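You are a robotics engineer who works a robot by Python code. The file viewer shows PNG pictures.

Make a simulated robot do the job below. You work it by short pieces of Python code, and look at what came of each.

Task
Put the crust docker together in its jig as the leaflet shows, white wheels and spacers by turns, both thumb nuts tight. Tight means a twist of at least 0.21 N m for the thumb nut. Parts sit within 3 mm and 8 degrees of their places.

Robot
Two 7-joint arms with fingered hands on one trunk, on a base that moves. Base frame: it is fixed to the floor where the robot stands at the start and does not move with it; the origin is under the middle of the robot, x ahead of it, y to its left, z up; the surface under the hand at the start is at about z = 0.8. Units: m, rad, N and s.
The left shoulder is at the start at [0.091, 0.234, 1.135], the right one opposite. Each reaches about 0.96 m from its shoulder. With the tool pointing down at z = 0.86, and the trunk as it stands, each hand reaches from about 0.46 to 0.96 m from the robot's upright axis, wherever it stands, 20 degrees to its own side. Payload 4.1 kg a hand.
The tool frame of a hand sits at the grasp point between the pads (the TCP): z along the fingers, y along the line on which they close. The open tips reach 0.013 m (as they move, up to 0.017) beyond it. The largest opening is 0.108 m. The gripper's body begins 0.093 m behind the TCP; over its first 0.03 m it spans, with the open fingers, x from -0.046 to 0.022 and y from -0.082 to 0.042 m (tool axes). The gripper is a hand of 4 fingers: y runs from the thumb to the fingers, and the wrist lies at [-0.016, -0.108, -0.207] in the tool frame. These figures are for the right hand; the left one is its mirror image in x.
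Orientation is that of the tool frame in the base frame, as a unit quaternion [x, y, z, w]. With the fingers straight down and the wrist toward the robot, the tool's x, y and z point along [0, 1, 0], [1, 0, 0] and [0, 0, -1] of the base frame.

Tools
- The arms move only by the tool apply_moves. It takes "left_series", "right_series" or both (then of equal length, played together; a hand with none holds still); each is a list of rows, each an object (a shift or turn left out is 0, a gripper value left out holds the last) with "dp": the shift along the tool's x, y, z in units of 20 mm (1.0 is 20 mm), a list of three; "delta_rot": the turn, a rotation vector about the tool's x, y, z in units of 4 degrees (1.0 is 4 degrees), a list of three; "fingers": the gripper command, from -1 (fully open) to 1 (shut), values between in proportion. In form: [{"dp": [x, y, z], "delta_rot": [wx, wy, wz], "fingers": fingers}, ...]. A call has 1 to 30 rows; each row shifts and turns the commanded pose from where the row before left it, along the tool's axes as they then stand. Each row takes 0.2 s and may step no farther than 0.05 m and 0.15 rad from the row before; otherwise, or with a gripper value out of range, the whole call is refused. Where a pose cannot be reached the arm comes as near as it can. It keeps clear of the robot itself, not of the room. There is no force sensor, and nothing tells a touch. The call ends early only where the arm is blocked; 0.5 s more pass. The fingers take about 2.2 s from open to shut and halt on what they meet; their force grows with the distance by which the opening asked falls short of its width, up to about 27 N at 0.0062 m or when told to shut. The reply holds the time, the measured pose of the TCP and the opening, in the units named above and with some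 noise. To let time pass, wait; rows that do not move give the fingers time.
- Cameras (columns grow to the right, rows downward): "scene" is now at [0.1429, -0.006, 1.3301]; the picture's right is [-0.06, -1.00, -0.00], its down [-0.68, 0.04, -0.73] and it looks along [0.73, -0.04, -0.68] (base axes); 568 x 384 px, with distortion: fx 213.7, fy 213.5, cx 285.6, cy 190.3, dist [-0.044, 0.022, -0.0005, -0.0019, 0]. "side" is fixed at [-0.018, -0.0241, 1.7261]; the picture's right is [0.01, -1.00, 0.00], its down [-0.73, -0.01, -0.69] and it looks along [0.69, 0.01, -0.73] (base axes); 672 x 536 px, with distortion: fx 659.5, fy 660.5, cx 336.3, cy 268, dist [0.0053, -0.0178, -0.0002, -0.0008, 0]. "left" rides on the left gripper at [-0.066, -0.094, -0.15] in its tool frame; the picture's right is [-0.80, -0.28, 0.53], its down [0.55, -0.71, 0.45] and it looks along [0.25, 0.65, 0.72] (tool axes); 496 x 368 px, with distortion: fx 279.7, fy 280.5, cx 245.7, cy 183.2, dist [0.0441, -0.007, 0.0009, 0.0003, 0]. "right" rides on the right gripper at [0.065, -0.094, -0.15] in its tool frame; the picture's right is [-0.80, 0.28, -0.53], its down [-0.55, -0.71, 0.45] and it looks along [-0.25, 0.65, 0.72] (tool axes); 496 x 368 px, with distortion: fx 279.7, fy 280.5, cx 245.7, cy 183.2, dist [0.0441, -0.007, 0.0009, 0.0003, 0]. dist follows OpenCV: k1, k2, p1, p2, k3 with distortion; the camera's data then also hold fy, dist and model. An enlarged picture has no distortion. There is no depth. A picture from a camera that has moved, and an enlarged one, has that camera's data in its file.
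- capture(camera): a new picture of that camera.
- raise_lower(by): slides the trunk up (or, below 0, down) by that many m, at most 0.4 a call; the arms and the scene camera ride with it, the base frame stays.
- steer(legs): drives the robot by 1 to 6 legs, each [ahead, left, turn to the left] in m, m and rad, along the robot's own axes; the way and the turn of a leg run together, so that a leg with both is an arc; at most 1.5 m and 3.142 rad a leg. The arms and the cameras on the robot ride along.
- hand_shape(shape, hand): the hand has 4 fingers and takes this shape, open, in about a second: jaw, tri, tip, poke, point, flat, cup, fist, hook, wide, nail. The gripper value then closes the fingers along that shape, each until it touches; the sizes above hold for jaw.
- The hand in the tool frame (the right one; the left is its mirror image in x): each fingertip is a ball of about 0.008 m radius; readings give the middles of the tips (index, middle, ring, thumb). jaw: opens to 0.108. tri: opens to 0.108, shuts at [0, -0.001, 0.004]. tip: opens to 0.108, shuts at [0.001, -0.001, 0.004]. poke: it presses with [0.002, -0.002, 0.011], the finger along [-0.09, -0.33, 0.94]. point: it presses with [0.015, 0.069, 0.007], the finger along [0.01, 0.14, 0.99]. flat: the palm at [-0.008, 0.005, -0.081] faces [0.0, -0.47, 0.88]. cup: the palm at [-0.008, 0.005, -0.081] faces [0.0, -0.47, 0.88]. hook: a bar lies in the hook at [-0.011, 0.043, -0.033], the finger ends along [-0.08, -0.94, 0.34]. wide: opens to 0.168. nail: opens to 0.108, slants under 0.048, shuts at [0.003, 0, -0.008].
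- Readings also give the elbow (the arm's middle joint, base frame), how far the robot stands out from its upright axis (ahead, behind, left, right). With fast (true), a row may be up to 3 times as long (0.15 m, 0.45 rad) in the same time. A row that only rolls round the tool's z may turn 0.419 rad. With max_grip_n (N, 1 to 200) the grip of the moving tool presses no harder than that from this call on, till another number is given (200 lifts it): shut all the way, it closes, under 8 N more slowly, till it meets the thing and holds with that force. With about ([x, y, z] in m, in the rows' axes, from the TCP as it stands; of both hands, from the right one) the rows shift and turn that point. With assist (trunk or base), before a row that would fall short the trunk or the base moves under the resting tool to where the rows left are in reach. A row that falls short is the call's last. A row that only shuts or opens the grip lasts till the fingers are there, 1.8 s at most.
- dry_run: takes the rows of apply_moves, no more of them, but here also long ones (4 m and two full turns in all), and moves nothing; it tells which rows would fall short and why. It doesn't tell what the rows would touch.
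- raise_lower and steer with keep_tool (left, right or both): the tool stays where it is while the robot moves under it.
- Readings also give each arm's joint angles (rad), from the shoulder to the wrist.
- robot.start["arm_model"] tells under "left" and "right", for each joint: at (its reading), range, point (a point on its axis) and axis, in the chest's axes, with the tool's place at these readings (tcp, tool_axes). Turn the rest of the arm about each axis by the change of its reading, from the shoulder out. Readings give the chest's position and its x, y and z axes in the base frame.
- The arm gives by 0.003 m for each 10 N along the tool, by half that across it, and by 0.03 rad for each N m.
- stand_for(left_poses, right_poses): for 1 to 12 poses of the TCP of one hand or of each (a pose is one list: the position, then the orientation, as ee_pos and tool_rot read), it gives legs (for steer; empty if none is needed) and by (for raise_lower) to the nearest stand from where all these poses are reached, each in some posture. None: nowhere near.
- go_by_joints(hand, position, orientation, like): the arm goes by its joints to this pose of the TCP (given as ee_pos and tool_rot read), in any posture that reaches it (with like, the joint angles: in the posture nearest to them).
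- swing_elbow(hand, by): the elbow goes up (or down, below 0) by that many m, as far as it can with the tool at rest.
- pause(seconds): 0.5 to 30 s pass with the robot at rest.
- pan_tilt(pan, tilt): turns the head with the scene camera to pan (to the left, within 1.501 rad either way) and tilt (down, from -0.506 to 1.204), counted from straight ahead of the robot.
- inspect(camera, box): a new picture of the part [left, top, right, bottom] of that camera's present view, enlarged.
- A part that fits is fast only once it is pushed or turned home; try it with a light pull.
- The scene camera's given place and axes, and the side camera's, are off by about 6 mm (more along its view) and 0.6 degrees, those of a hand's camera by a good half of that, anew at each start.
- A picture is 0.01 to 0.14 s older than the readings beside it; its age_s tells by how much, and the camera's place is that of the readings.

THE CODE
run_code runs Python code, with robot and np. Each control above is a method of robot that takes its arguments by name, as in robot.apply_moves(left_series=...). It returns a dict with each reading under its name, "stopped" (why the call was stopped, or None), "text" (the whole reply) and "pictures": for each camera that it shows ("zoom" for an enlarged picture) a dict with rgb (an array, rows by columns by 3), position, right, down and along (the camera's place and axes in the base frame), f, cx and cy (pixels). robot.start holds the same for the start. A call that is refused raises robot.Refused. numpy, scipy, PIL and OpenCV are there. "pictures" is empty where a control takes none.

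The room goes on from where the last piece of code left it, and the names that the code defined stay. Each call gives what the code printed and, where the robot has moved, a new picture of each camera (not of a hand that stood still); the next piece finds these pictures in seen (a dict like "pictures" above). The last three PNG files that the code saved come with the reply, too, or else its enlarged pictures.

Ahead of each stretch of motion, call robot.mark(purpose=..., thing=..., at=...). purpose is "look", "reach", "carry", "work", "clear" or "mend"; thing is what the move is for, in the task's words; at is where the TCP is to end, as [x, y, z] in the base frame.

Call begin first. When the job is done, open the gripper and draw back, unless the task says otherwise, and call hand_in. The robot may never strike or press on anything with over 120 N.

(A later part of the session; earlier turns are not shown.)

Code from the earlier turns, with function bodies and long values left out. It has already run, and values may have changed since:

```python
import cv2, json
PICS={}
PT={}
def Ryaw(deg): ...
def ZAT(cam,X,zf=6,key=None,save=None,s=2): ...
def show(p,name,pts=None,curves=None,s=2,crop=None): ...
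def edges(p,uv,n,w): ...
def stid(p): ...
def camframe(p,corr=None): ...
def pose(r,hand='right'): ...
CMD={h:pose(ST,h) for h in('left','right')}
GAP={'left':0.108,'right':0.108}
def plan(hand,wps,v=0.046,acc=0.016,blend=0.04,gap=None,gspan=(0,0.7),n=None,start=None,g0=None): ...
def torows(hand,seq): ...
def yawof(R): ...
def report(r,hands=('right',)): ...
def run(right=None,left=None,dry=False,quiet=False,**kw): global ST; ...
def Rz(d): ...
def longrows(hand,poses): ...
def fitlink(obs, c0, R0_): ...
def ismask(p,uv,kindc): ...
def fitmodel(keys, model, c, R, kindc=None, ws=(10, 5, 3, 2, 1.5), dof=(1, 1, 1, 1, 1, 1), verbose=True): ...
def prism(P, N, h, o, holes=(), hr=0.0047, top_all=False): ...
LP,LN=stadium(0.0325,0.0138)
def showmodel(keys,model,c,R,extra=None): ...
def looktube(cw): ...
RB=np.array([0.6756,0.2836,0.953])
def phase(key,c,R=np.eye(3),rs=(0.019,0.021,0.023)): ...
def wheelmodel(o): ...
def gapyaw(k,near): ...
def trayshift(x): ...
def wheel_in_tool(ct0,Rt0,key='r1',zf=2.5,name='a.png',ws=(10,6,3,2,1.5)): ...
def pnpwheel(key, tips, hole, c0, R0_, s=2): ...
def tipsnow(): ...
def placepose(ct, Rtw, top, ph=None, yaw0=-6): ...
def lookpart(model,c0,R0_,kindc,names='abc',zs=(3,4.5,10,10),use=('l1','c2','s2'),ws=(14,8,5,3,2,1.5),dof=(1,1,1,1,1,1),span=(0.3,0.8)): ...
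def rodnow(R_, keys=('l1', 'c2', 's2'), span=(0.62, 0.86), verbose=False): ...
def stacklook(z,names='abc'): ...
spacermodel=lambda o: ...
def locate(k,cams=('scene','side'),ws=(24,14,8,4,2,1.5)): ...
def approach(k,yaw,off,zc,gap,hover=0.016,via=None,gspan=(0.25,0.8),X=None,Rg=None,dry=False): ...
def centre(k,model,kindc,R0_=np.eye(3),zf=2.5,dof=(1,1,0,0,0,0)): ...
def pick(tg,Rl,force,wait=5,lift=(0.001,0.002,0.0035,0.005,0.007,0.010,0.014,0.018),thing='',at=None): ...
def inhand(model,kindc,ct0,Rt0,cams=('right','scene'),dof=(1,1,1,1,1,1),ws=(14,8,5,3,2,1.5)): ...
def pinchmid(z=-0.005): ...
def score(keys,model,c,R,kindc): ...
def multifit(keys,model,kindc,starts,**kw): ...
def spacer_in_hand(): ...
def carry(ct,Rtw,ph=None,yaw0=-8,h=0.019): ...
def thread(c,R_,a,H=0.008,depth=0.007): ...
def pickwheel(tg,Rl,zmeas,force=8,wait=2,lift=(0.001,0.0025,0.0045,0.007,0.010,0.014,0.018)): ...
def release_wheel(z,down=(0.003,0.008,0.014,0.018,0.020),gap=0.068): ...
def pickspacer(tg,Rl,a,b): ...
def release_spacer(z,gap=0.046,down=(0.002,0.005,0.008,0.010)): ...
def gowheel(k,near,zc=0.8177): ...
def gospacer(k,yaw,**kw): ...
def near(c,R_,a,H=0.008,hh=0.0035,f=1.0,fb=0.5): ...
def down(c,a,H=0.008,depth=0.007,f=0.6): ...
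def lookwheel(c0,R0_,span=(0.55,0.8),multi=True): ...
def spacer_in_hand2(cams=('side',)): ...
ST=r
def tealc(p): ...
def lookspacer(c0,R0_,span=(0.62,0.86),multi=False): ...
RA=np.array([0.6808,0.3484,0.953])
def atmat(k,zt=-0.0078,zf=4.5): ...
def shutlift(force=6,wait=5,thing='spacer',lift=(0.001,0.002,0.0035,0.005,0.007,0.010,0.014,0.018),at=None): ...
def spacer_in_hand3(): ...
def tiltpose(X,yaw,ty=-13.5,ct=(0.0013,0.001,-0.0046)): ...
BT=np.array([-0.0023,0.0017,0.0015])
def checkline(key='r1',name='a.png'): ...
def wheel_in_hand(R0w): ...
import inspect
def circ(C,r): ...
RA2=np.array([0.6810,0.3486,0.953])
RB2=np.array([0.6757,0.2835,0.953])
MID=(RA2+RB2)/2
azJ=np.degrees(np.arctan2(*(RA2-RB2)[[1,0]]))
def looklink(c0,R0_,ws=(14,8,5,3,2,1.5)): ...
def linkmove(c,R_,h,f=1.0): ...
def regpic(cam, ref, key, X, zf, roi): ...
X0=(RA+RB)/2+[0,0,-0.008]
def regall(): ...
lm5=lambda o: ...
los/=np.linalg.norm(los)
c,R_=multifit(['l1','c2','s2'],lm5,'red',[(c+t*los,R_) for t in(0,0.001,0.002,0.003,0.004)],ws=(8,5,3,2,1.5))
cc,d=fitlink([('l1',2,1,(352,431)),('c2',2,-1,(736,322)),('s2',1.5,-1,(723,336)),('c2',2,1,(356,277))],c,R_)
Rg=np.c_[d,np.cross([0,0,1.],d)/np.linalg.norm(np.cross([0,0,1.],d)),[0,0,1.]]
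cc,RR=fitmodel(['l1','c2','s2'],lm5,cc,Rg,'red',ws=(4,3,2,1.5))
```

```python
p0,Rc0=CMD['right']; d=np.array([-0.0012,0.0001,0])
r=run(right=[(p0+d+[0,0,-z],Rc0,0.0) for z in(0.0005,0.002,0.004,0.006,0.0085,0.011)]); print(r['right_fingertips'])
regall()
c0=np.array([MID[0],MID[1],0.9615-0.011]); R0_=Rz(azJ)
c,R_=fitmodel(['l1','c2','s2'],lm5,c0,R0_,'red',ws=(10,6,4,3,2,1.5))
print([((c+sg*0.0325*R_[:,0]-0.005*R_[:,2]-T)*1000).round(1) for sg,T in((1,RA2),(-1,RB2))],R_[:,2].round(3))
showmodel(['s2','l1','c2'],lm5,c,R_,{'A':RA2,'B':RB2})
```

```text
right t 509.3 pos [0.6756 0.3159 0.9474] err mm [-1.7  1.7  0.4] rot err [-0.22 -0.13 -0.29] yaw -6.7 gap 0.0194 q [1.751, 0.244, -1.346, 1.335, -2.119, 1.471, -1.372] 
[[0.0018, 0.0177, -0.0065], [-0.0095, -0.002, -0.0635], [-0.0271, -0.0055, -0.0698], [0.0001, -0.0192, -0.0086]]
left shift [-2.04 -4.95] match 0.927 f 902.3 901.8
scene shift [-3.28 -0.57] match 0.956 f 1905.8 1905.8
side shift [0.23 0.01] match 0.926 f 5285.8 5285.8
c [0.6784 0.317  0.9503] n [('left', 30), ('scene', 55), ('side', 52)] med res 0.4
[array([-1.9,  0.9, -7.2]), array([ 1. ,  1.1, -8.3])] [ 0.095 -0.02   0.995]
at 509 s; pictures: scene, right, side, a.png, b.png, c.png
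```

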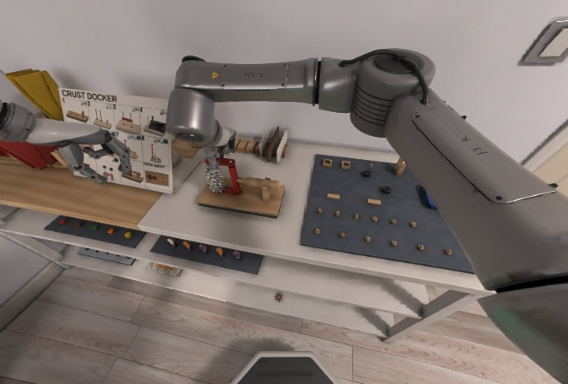

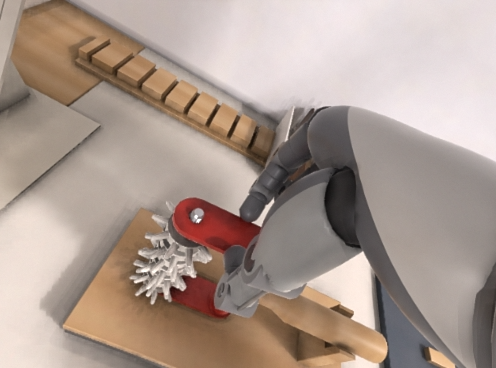

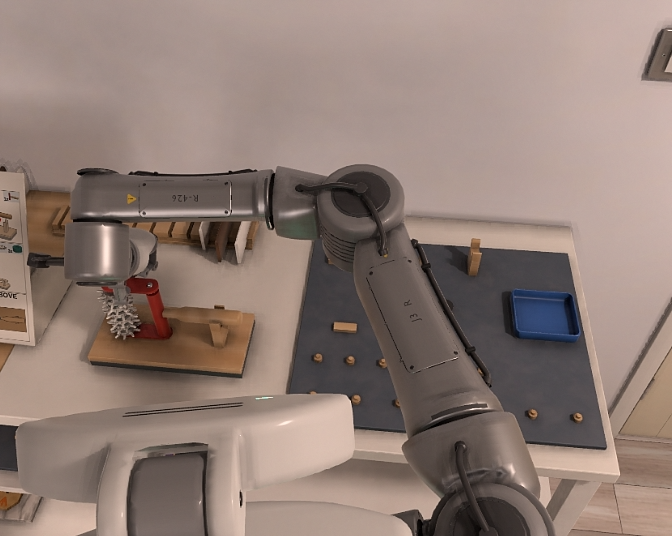

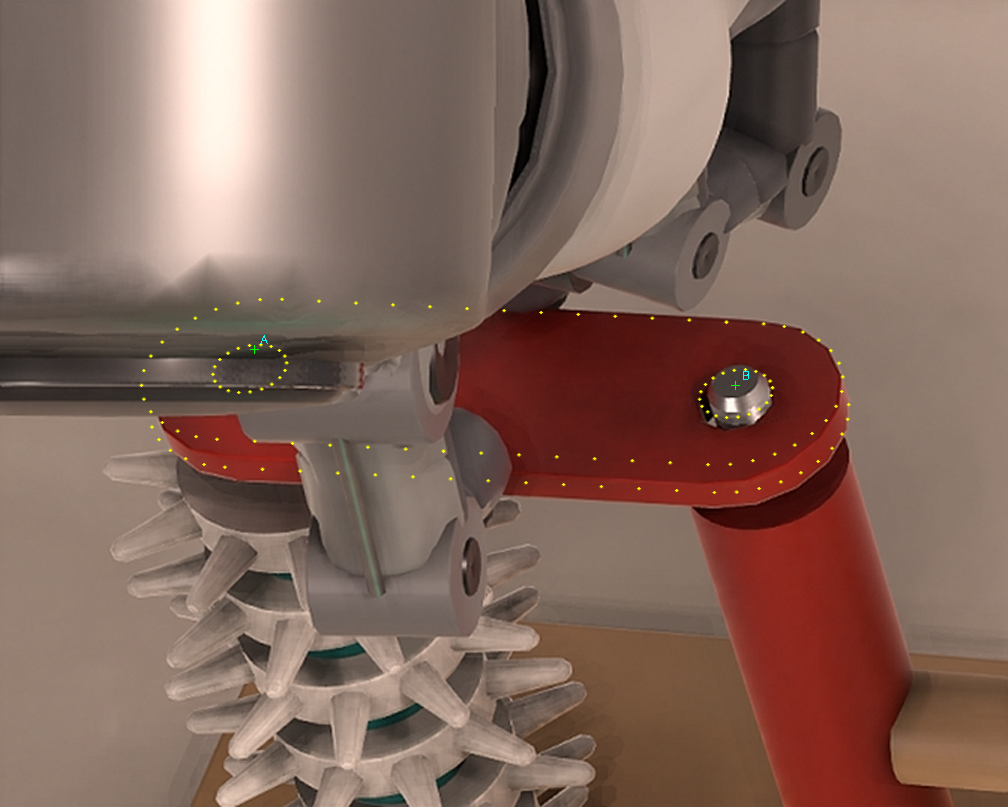

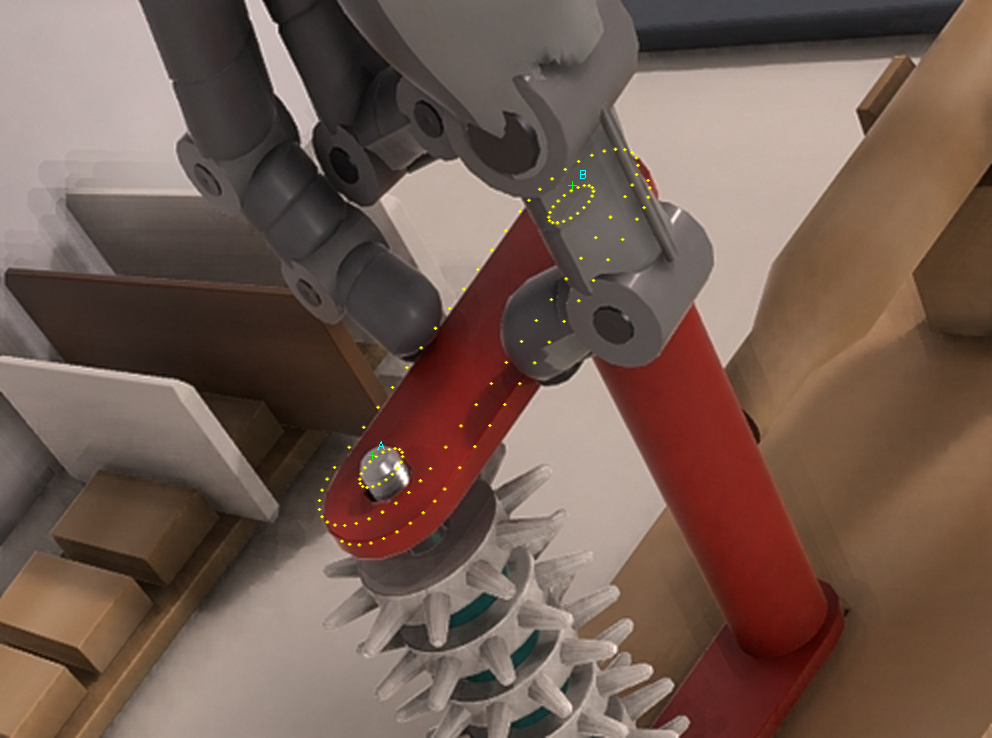

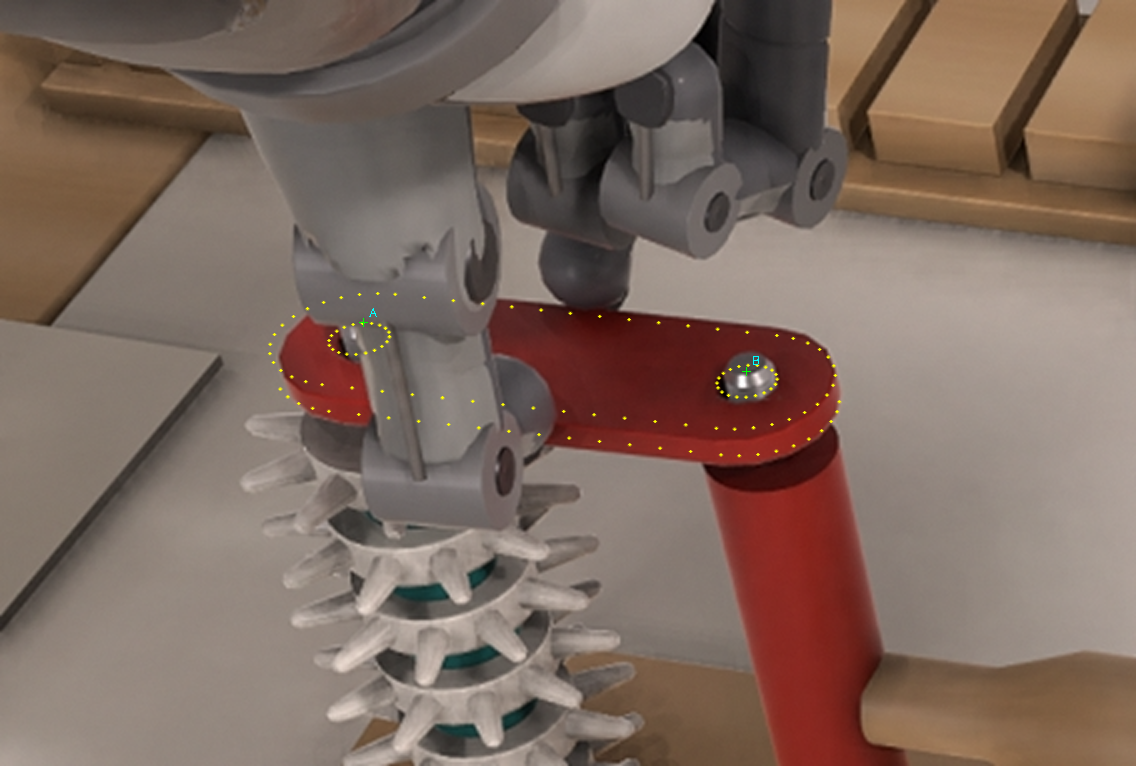

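```python
p0,Rc0=CMD['right']; d=np.array([0.0003,0.0002,0])
r=run(right=[(p0+d+[0,0,-z],Rc0,0.0) for z in(0.002,0.004,0.0055,0.007)]); print(r['right_fingertips'])
regall()
c0=np.array([MID[0],MID[1],0.942]); R0_=Rz(azJ)
c,R_=fitmodel(['l1','c2','s2'],lm5,c0,R0_,'red',ws=(6,4,3,2,1.5))
print([((c+sg*0.0325*R_[:,0]-0.005*R_[:,2]-T)*1000).round(1) for sg,T in((1,RA2),(-1,RB2))],R_[:,2].round(3))
showmodel(['s2','l1','c2'],lm5,c,R_,{'A':RA2,'B':RB2})
```

```text
right t 510.5 pos [0.6772 0.3164 0.9413] err mm [-0.4  2.   1.3] rot err [-0.22 -0.13 -0.29] yaw -6.7 gap 0.0194 q [1.744, 0.241, -1.353, 1.335, -2.128, 1.466, -1.365] 
[[0.0018, 0.0177, -0.0065], [-0.0095, -0.002, -0.0635], [-0.0271, -0.0055, -0.0698], [0.0001, -0.0192, -0.0086]]
left shift [-2.25 -4.62] match 0.918 f 902.3 901.8
scene shift [-3.45 -0.54] match 0.953 f 1905.8 1905.8
side shift [0.06 0.03] match 0.924 f 5285.8 5285.8
c [0.6797 0.3162 0.9405] n [('left', 40), ('scene', 50), ('side', 53)] med res 0.21
[array([  2. ,  -0.4, -19. ]), array([  0.2,   0.2, -15.9])] [0.051 0.041 0.998]
at 510 s; pictures: scene, right, side, a.png, b.png, c.png
```

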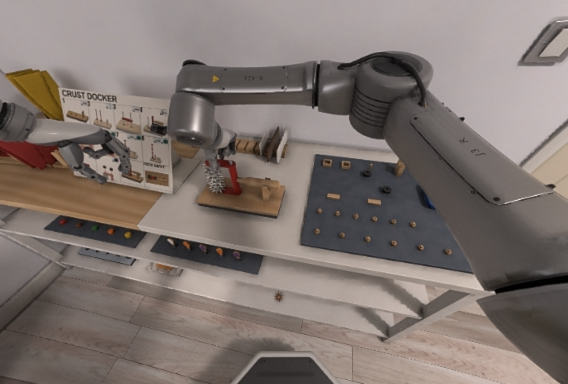

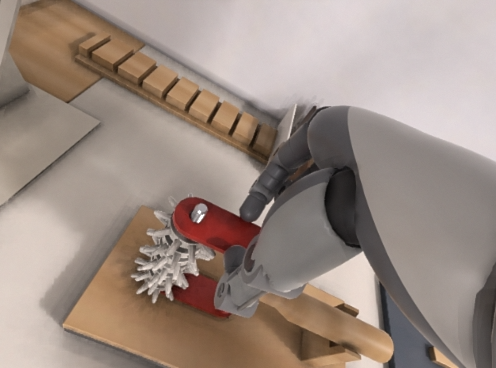

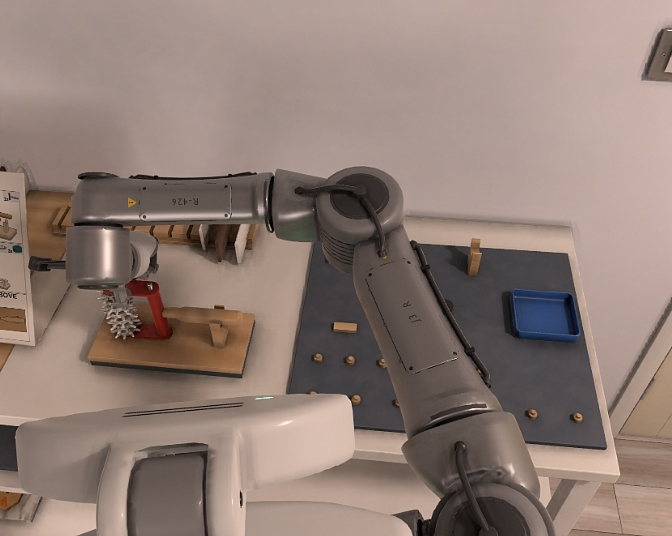

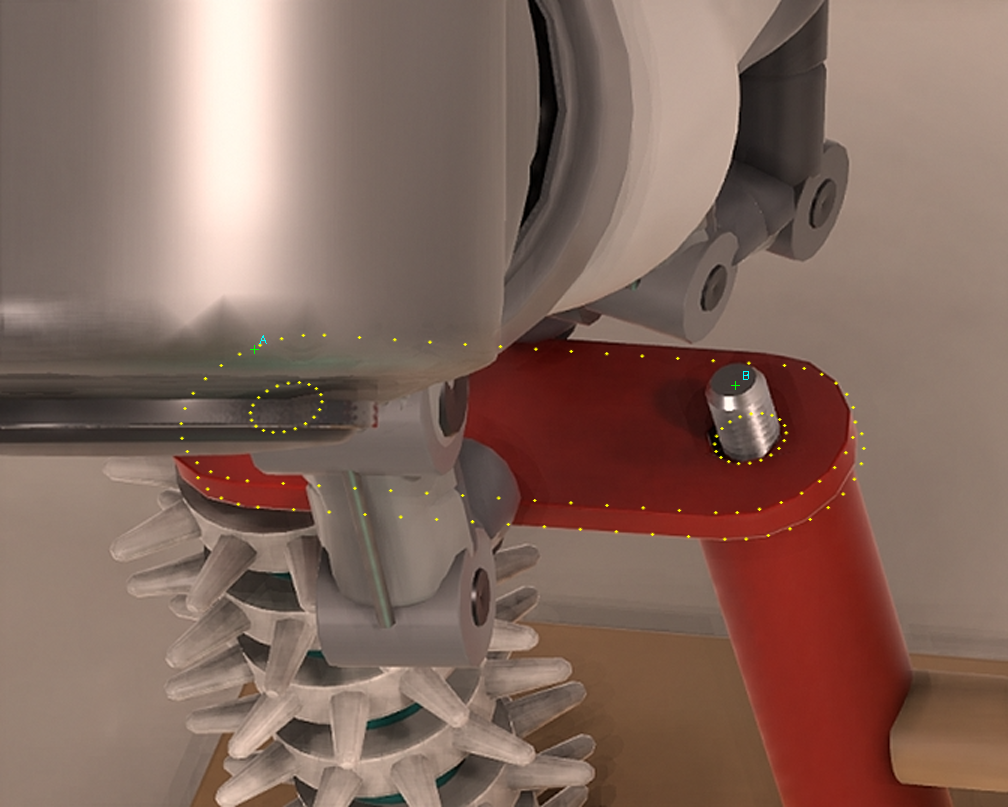

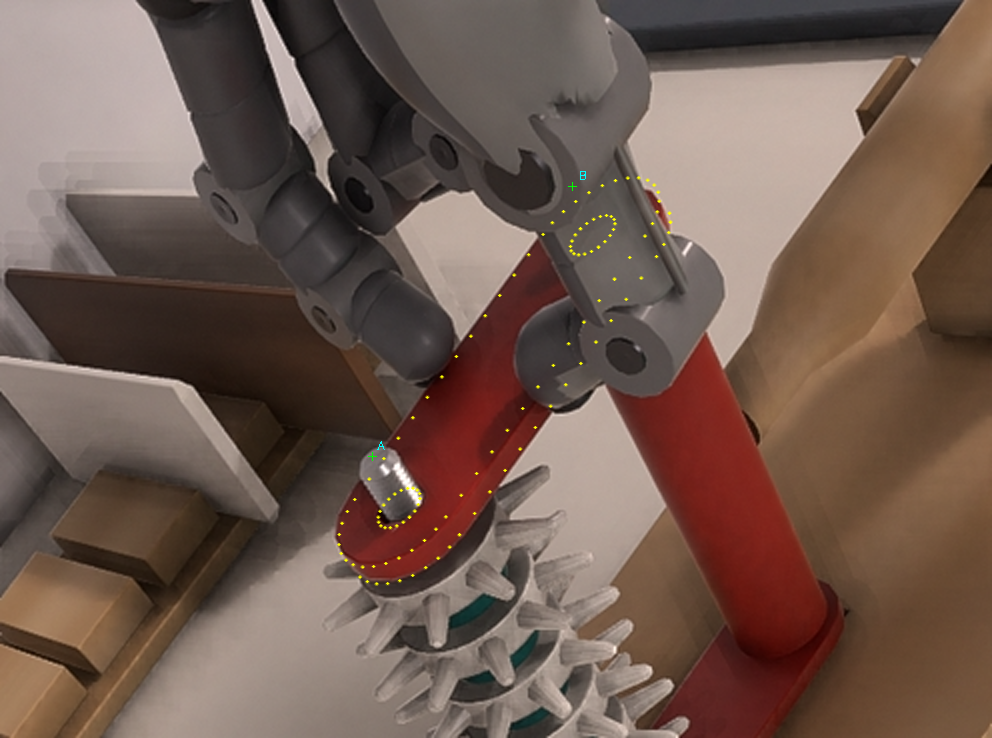

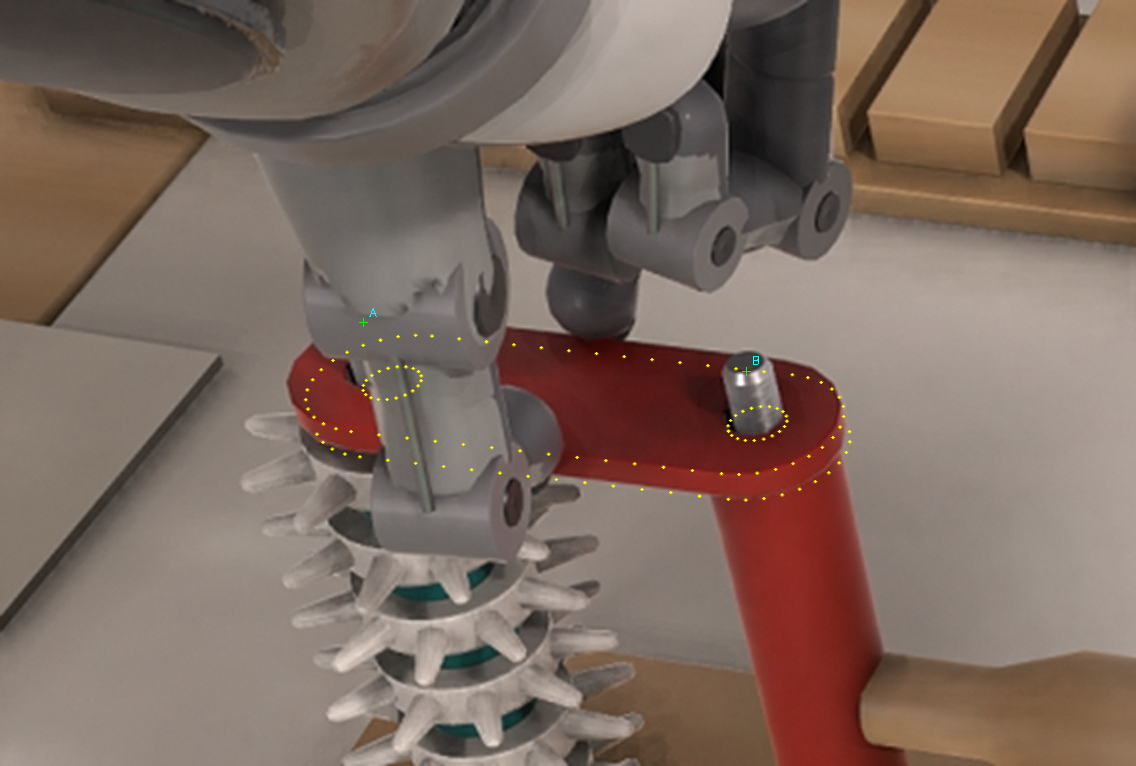

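```python
def yawrange(hand,X,y0,step=15,n=14):
    out=[]
    for sg in(1,-1):
        poses=[(np.array(X)+[0,0,0.05],y0),(X,y0)]+[(X,y0+sg*step*k) for k in range(1,n+1)]
        r=robot.dry_run(**{hand+'_series':longrows(hand,poses)}); print(hand,y0,sg*step,r['text'].split('\n')[0][:400])
for X in(RA2+[0,0,0.005],RB2+[0,0,0.005]):
    yawrange('right',X,0)
print(yawof(CMD['left'][1]))
for X in(RA2+[0,0,0.005],RB2+[0,0,0.005]):
    yawrange('left',X,-30)
```

```text
right 0 15 right hand would fall short: row 7, 8, 9, 10, 11, 12, 13, 14, 15, 16 (row 7: joint 7 at its end (1 is at the shoulder); short by 0.0 m and 0.175 rad; no clear posture reaches the last pose from here; it does with the base 0.2 m ahead and 0.0 to the left; with assist the robot looks for a place from which the rows are in reach)
right 0 -15 right hand would fall short: row 6, 7, 8, 9, 10, 11, 12, 13, 14, 15, 16 (row 6: the arm would meet the robot's body; short by 0.0 m and 0.244 rad; no clear posture reaches the last pose from here; it does with the base 0.1 m ahead and 0.0 to the left; it does with the tool turned by [0.454, -0.262, 0.0] rad about the base axes; with assist the robot looks for a place from which the rows are in rea
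right 0 15 right hand would fall short: row 7, 8, 9, 10, 11, 12, 13, 14, 15, 16 (row 7: joint 7 at its end (1 is at the shoulder); short by 0.0 m and 0.14 rad; no clear posture reaches the last pose from here; it does with the base 0.071 m ahead and 0.071 to the left; it does with the tool turned by [0.262, -0.454, 0.0] rad about the base axes; with assist the robot looks for a place from which the rows are 
right 0 -15 right hand would fall short: row 8, 9, 10, 11, 12, 13, 14, 15, 16 (row 8: joint 6 at its end (1 is at the shoulder); short by 0.0 m and 0.14 rad; another posture of the arm reaches the last pose; with assist the robot looks for a place from which the rows are in reach)
-32.0
left -30 15 left hand would fall short: row 3, 4, 5, 6, 7, 8, 9, 10, 11, 12, 13, 14 (row 3: the arm would meet the other arm; short by 0.0 m and 0.227 rad; another posture of the arm reaches the last pose; with assist the robot looks for a place from which the rows are in reach)
left -30 -15 every row is in reach
left -30 15 left hand would fall short: row 1, 2, 3, 4, 5, 6, 7, 8, 9, 10, 11, 12, 13, 14 (row 1: the arm would meet the other arm; short by 0.051 m and 0.0 rad; another posture of the arm reaches the last pose; with assist the robot looks for a place from which the rows are in reach)
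left -30 -15 left hand would fall short: row 1, 2, 3, 4, 5 (row 1: the arm would meet the other arm; short by 0.051 m and 0.0 rad; another posture of the arm reaches the last pose; with assist the robot looks for a place from which the rows are in reach)
at 510 s; pictures: scene, side
```

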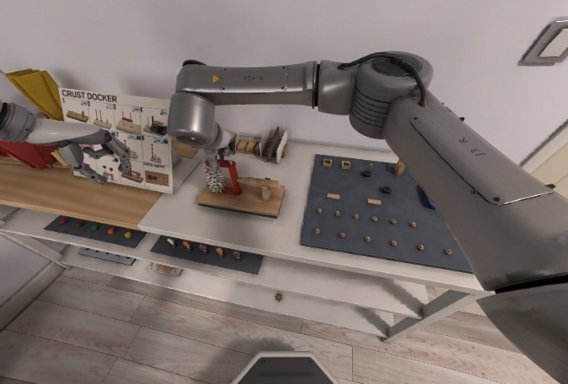

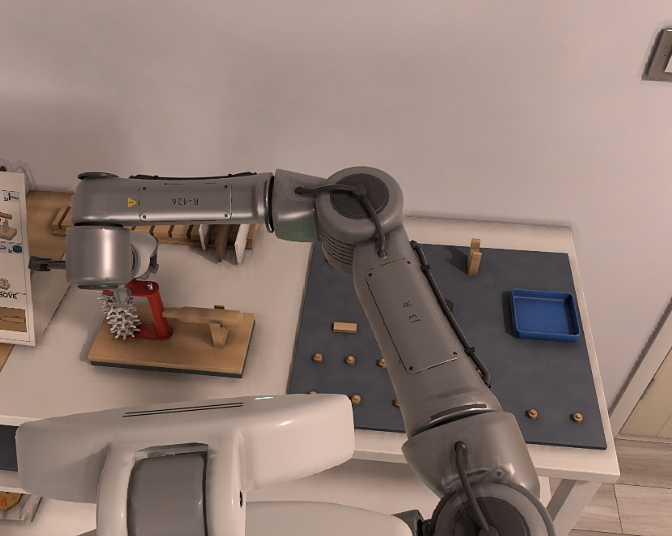

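```python
robot.mark(purpose='clear',thing='second link',at=[0.678,0.316,0.99])
p0,Rc0=CMD['right']
r=run(right=[(p0,Rc0,0.040),(p0+[0,0,0.001],Rc0,0.040),(p0+[0,0,0.008],Rc0,0.040),(p0+[0,0,0.022],Rc0,0.04)],quiet=True)
robot.mark(purpose='reach',thing='thumb nut',at=[0.749,-0.206,0.825])
p0,Rc0=CMD['right']; Rl=Ryaw(20); tg=PT['nut2']*[1,1,0]+[0,0,0.824]-BT
seq=plan('right',[(p0+[0,0,0.04],Rc0,0.03),(tg+[0,0.02,0.15],Rl,0.10),(tg+[0,0,0.045],Rl)],gap=0.10,gspan=(0.3,0.95))
r=run(right=seq)
r=robot.hand_shape(shape='tri',hand='right'); ST=r; GAP['right']=0.108; report(r); print(r['right_fingertips'])
ZAT('right',[PT['nut2']],3.5,'r1','a.png'); ZAT('scene',[PT['nut2']],14,'c2','b.png'); ZAT('left',[X0],3.2,'l0','c.png')
```

```text
right t 517.2 pos [ 0.7485 -0.2057  0.8714] err mm [-2.6  2.2  3.9] rot err [-0.28  0.2  -0.21] yaw 19.8 gap 0.1029 q [1.215, 1.422, -1.347, 1.721, -1.77, 0.733, -2.667] 
right t 518.1 pos [ 0.7486 -0.2056  0.8714] err mm [-2.5  2.3  3.9] rot err [-0.28  0.2  -0.21] yaw 19.8 gap 0.1006 q [1.215, 1.421, -1.347, 1.719, -1.77, 0.733, -2.667] 
[[0.0094, 0.0618, 0.0043], [-0.0102, 0.0553, 0.0037], [-0.0275, -0.0076, -0.0594], [-0.0068, -0.061, 0.0019]]
at 518 s; pictures: scene, right, side, a.png, b.png, c.png
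```

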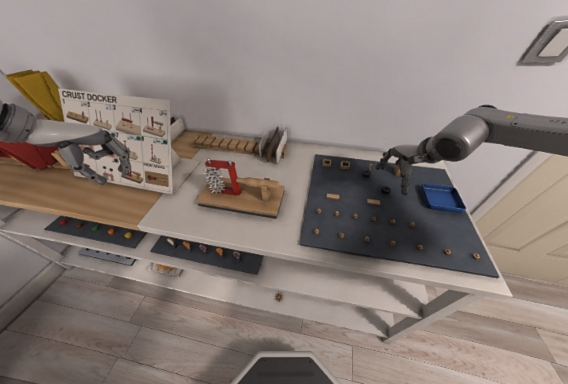

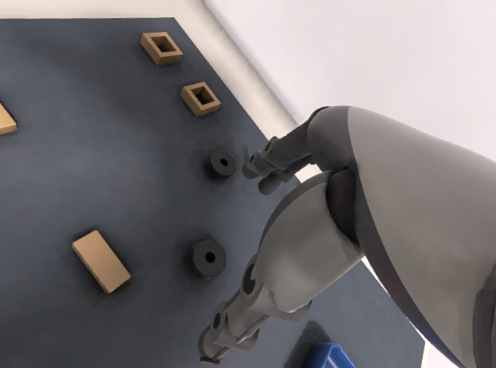

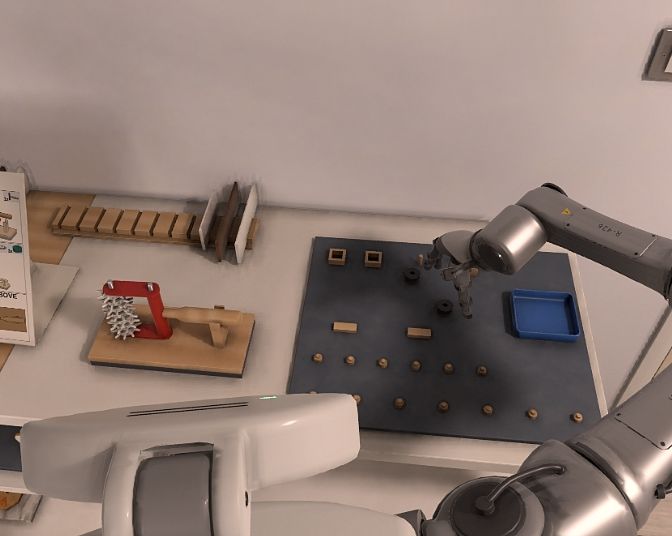

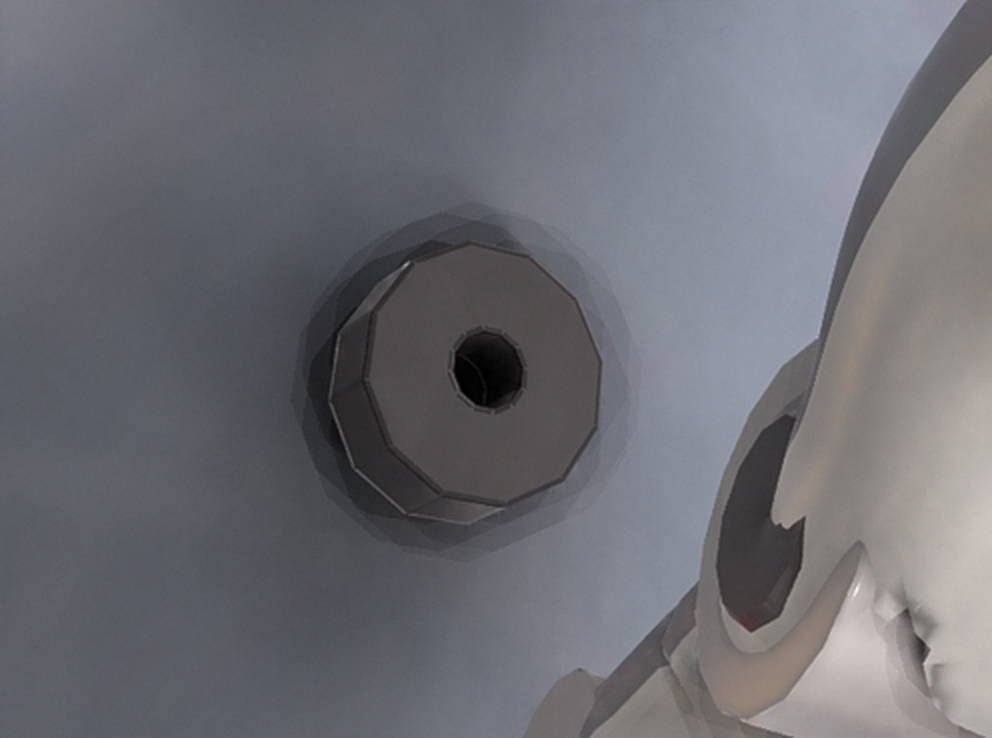

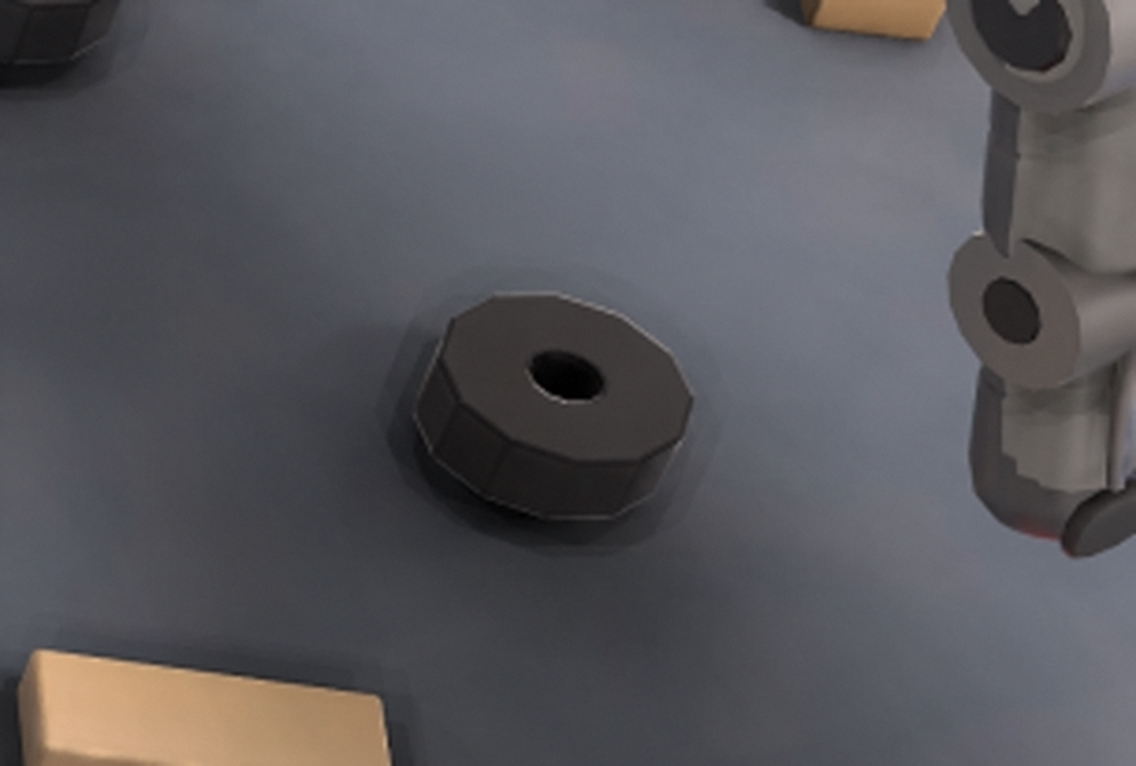

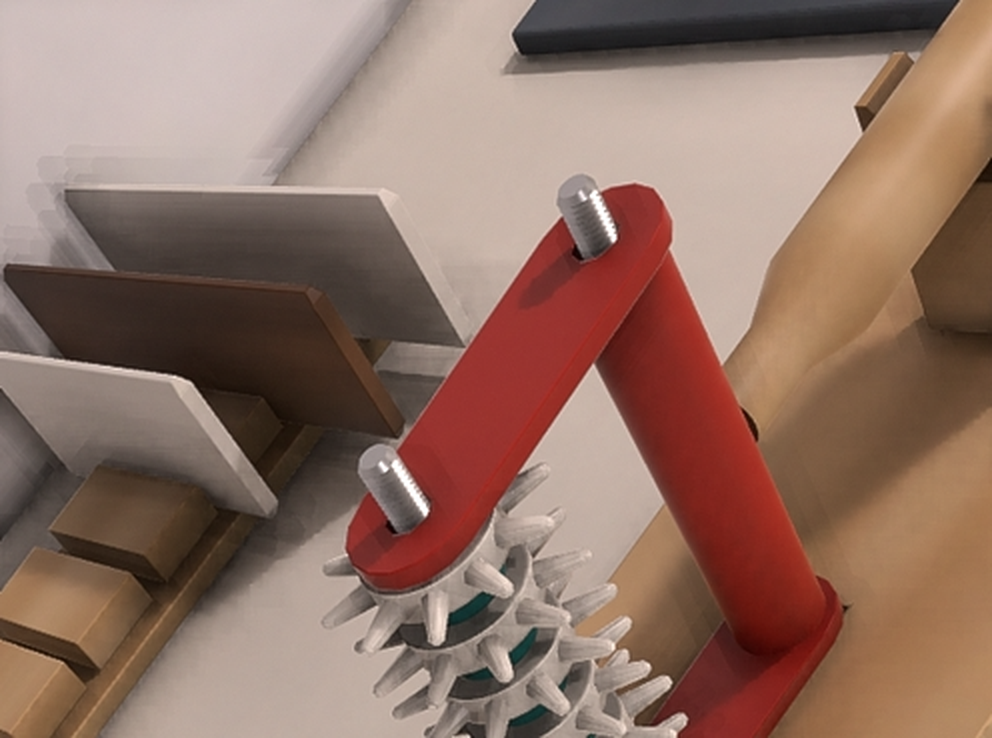

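```python
ZAT('scene',[X0],9,'c0'); ZAT('side',[X0],8,'s0')
best=multifit(['l0','c0','s0'],lm5,'red',[(np.array([MID[0],MID[1],z]),Rz(azJ)) for z in(0.940,0.941,0.942,0.943)],ws=(6,4,3,2,1.5))
c,R_=best
print(c,[((c+sg*0.0325*R_[:,0]-T)*1000).round(1) for sg,T in((1,RA2),(-1,RB2))],R_[:,2].round(3))
for k,nm in zip(['l0','c0','s0'],'abc'):
    p=PICS[k]; P,_,_=lm5(R_.T@(camframe(p)[0]-c)); show(p,nm+'.png',{'A':RA2,'B':RB2},[c+P@R_.T,circ(RA2,0.003),circ(RB2,0.003)],s=2 if k!='s0' else 1.5)
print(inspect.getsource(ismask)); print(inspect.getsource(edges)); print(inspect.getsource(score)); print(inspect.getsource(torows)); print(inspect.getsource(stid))
```

```text
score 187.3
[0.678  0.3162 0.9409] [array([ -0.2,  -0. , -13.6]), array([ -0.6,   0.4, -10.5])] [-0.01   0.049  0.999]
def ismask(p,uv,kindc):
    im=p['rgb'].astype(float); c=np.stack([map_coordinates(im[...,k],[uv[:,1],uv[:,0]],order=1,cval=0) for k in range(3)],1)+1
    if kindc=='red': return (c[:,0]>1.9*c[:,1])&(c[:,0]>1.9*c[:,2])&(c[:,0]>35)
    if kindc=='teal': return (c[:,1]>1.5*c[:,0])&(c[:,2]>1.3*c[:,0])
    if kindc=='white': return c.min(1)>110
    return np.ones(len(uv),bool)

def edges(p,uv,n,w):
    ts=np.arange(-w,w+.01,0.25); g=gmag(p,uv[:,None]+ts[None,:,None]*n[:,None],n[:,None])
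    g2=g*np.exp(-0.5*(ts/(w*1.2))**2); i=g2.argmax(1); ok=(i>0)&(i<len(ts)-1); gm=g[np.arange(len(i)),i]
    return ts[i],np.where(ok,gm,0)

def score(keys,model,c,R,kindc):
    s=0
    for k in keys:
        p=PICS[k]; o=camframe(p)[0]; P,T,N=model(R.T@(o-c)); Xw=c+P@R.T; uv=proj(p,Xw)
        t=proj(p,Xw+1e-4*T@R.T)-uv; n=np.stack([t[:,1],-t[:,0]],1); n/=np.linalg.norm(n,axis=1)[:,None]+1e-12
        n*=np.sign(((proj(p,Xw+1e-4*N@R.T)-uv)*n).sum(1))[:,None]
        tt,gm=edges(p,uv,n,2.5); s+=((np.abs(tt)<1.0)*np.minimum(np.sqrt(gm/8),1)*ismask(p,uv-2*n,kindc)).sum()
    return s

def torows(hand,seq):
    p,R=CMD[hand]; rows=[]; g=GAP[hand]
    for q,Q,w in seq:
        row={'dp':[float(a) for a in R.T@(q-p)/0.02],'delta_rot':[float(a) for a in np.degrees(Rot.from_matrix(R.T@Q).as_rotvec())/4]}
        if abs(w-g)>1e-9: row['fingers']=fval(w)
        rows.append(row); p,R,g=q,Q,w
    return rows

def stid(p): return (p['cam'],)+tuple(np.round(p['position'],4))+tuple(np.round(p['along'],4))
at 518 s; pictures: a.png, b.png, c.png
```

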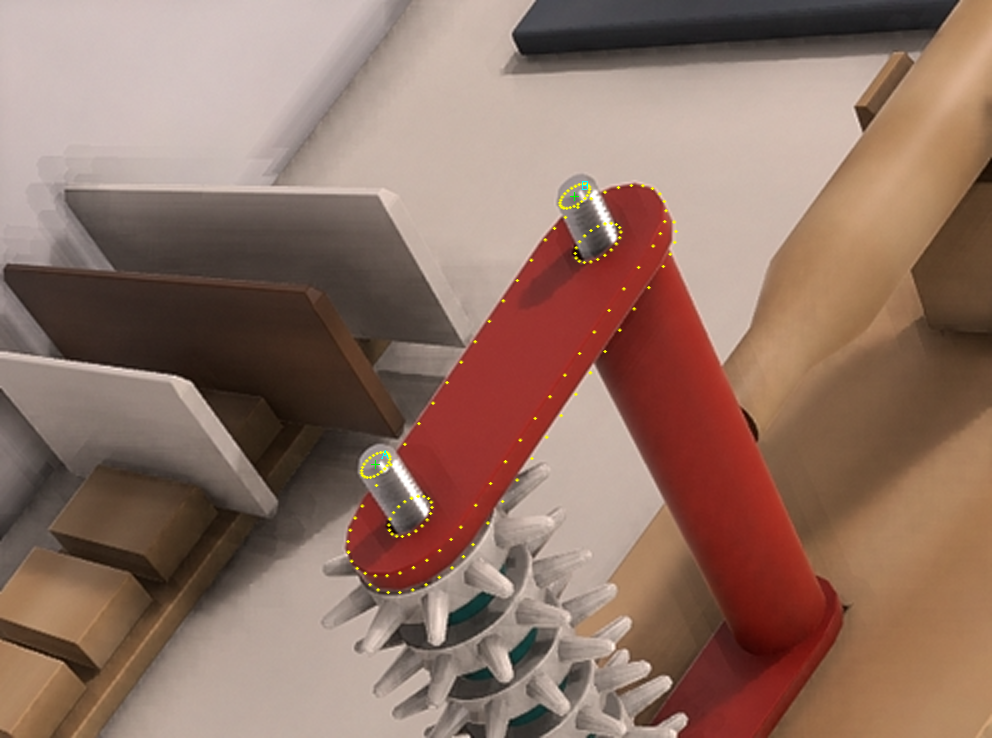

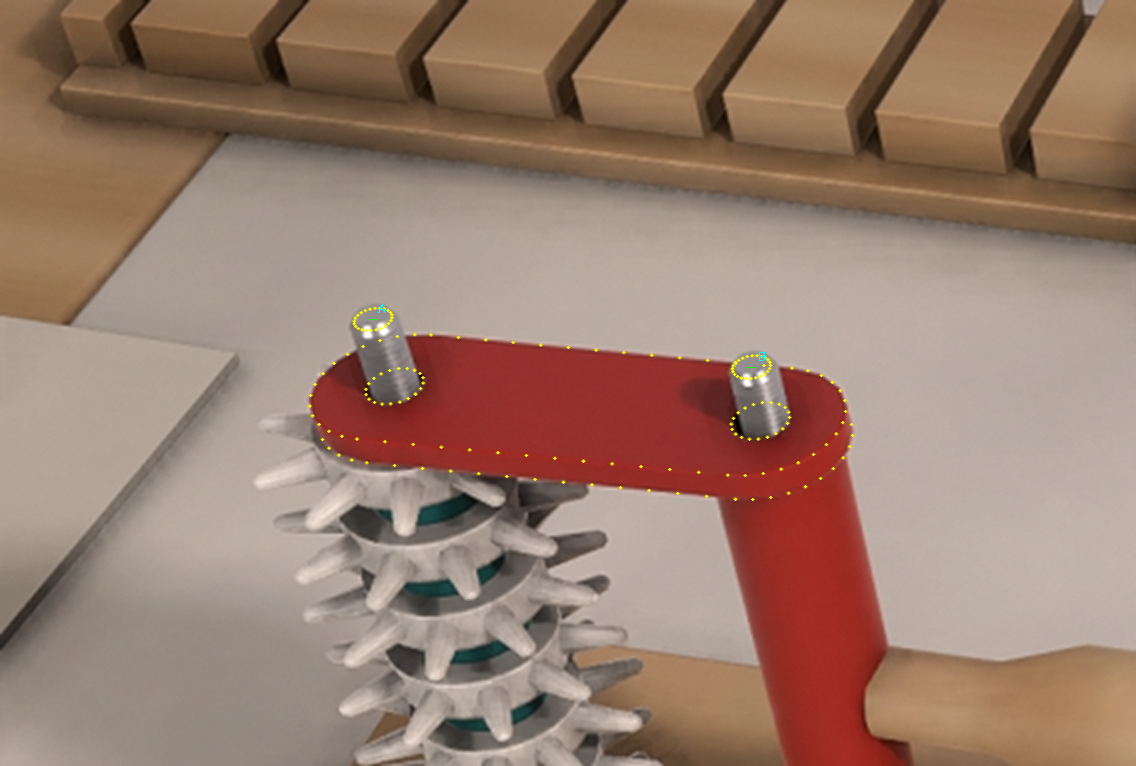

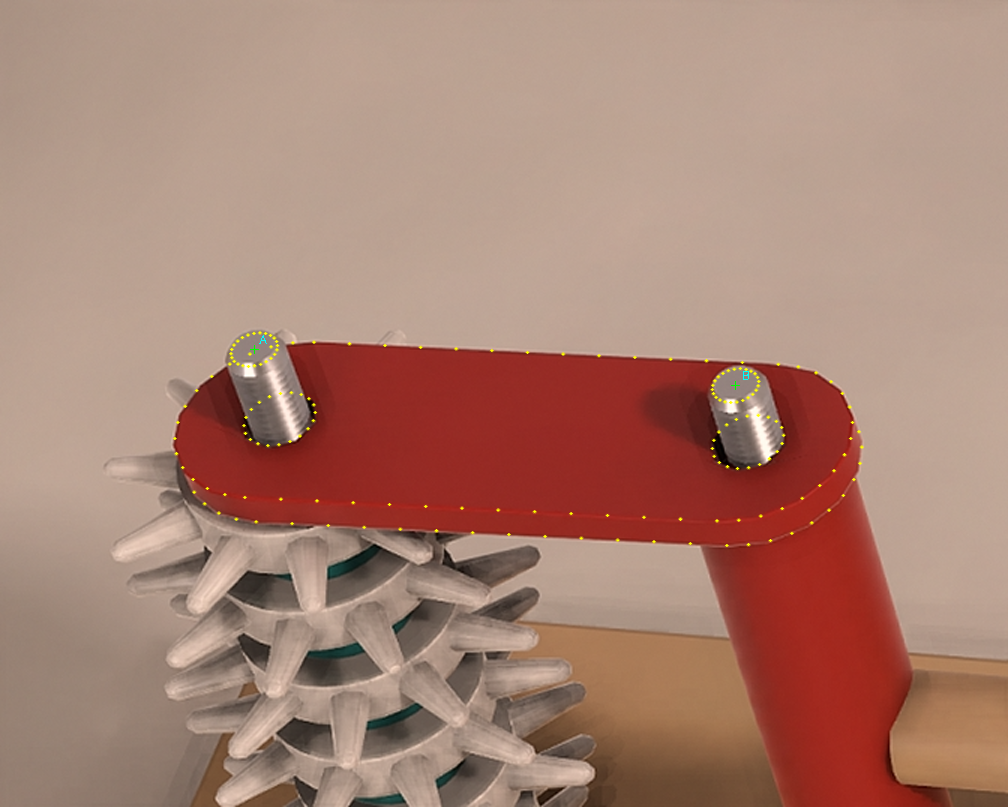

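```python
def nutmodel_(Rn=0.0145,h=0.010,hr=0.0042):
    P=[];N=[]
    for k in range(12):
        a0,a1=np.radians([30*k,30*k+30]); v0=Rn*np.array([np.cos(a0),np.sin(a0)]); v1=Rn*np.array([np.cos(a1),np.sin(a1)])
        for t in(0.2,0.4,0.6,0.8): P.append(v0+(v1-v0)*t); N.append([np.cos((a0+a1)/2),np.sin((a0+a1)/2)])
    P=np.array(P);N=np.array(N)
    return lambda o: prism(P,N,h,o,holes=[(0,0)],hr=hr,top_all=True)
ZAT('side',[PT['nut2']],14,'s2')
res=[]
for Rn in(0.0140,0.0145,0.015):
  for h in(0.009,0.010,0.011):
    m=nutmodel_(Rn,h); c,R_=multifit(['r1','c2','s2'],m,None,[(PT['nut2'],Rz(a)) for a in(0,10,20)],ws=(10,6,4,2,1.5),dof=(1,1,1,0,0,1))
    res.append((score(['r1','c2','s2'],m,c,R_,None),Rn,h,c,R_)); print(Rn,h,c,np.degrees(np.arctan2(R_[1,0],R_[0,0])).round(1))
sc,Rn,h,c,R_=max(res,key=lambda t:t[0]); nutmodel=nutmodel_(Rn,h); print(Rn,h,c)
showmodel(['r1','c2','s2'],nutmodel,c,R_)
pm,Rm=pose(ST); print('in tool',(Rm.T@(c-pm)*1000).round(1))
```

```text
score 84.5
0.014 0.009 [ 0.7468 -0.2051  0.8275] -1.1
score 87.1
0.014 0.01 [ 0.7468 -0.2051  0.8272] 19.6
score 119.8
0.014 0.011 [ 0.7469 -0.2053  0.827 ] 21.6
score 154.3
0.0145 0.009 [ 0.7473 -0.2056  0.8267] -6.6
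score 167.5
0.0145 0.01 [ 0.7473 -0.2055  0.8266] 22.2
score 179.8
0.0145 0.011 [ 0.7476 -0.2056  0.8265] 22.5
score 115.7
0.015 0.009 [ 0.7475 -0.2058  0.826 ] 22.4
score 137.4
0.015 0.01 [ 0.748  -0.2059  0.8258] -7.7
score 112.6
0.015 0.011 [ 0.7475 -0.2057  0.8265] 15.4
0.0145 0.011 [ 0.7476 -0.2056  0.8265]
in tool [ 0.5 -0.7 44.9]
at 518 s; pictures: a.png, b.png, c.png
```

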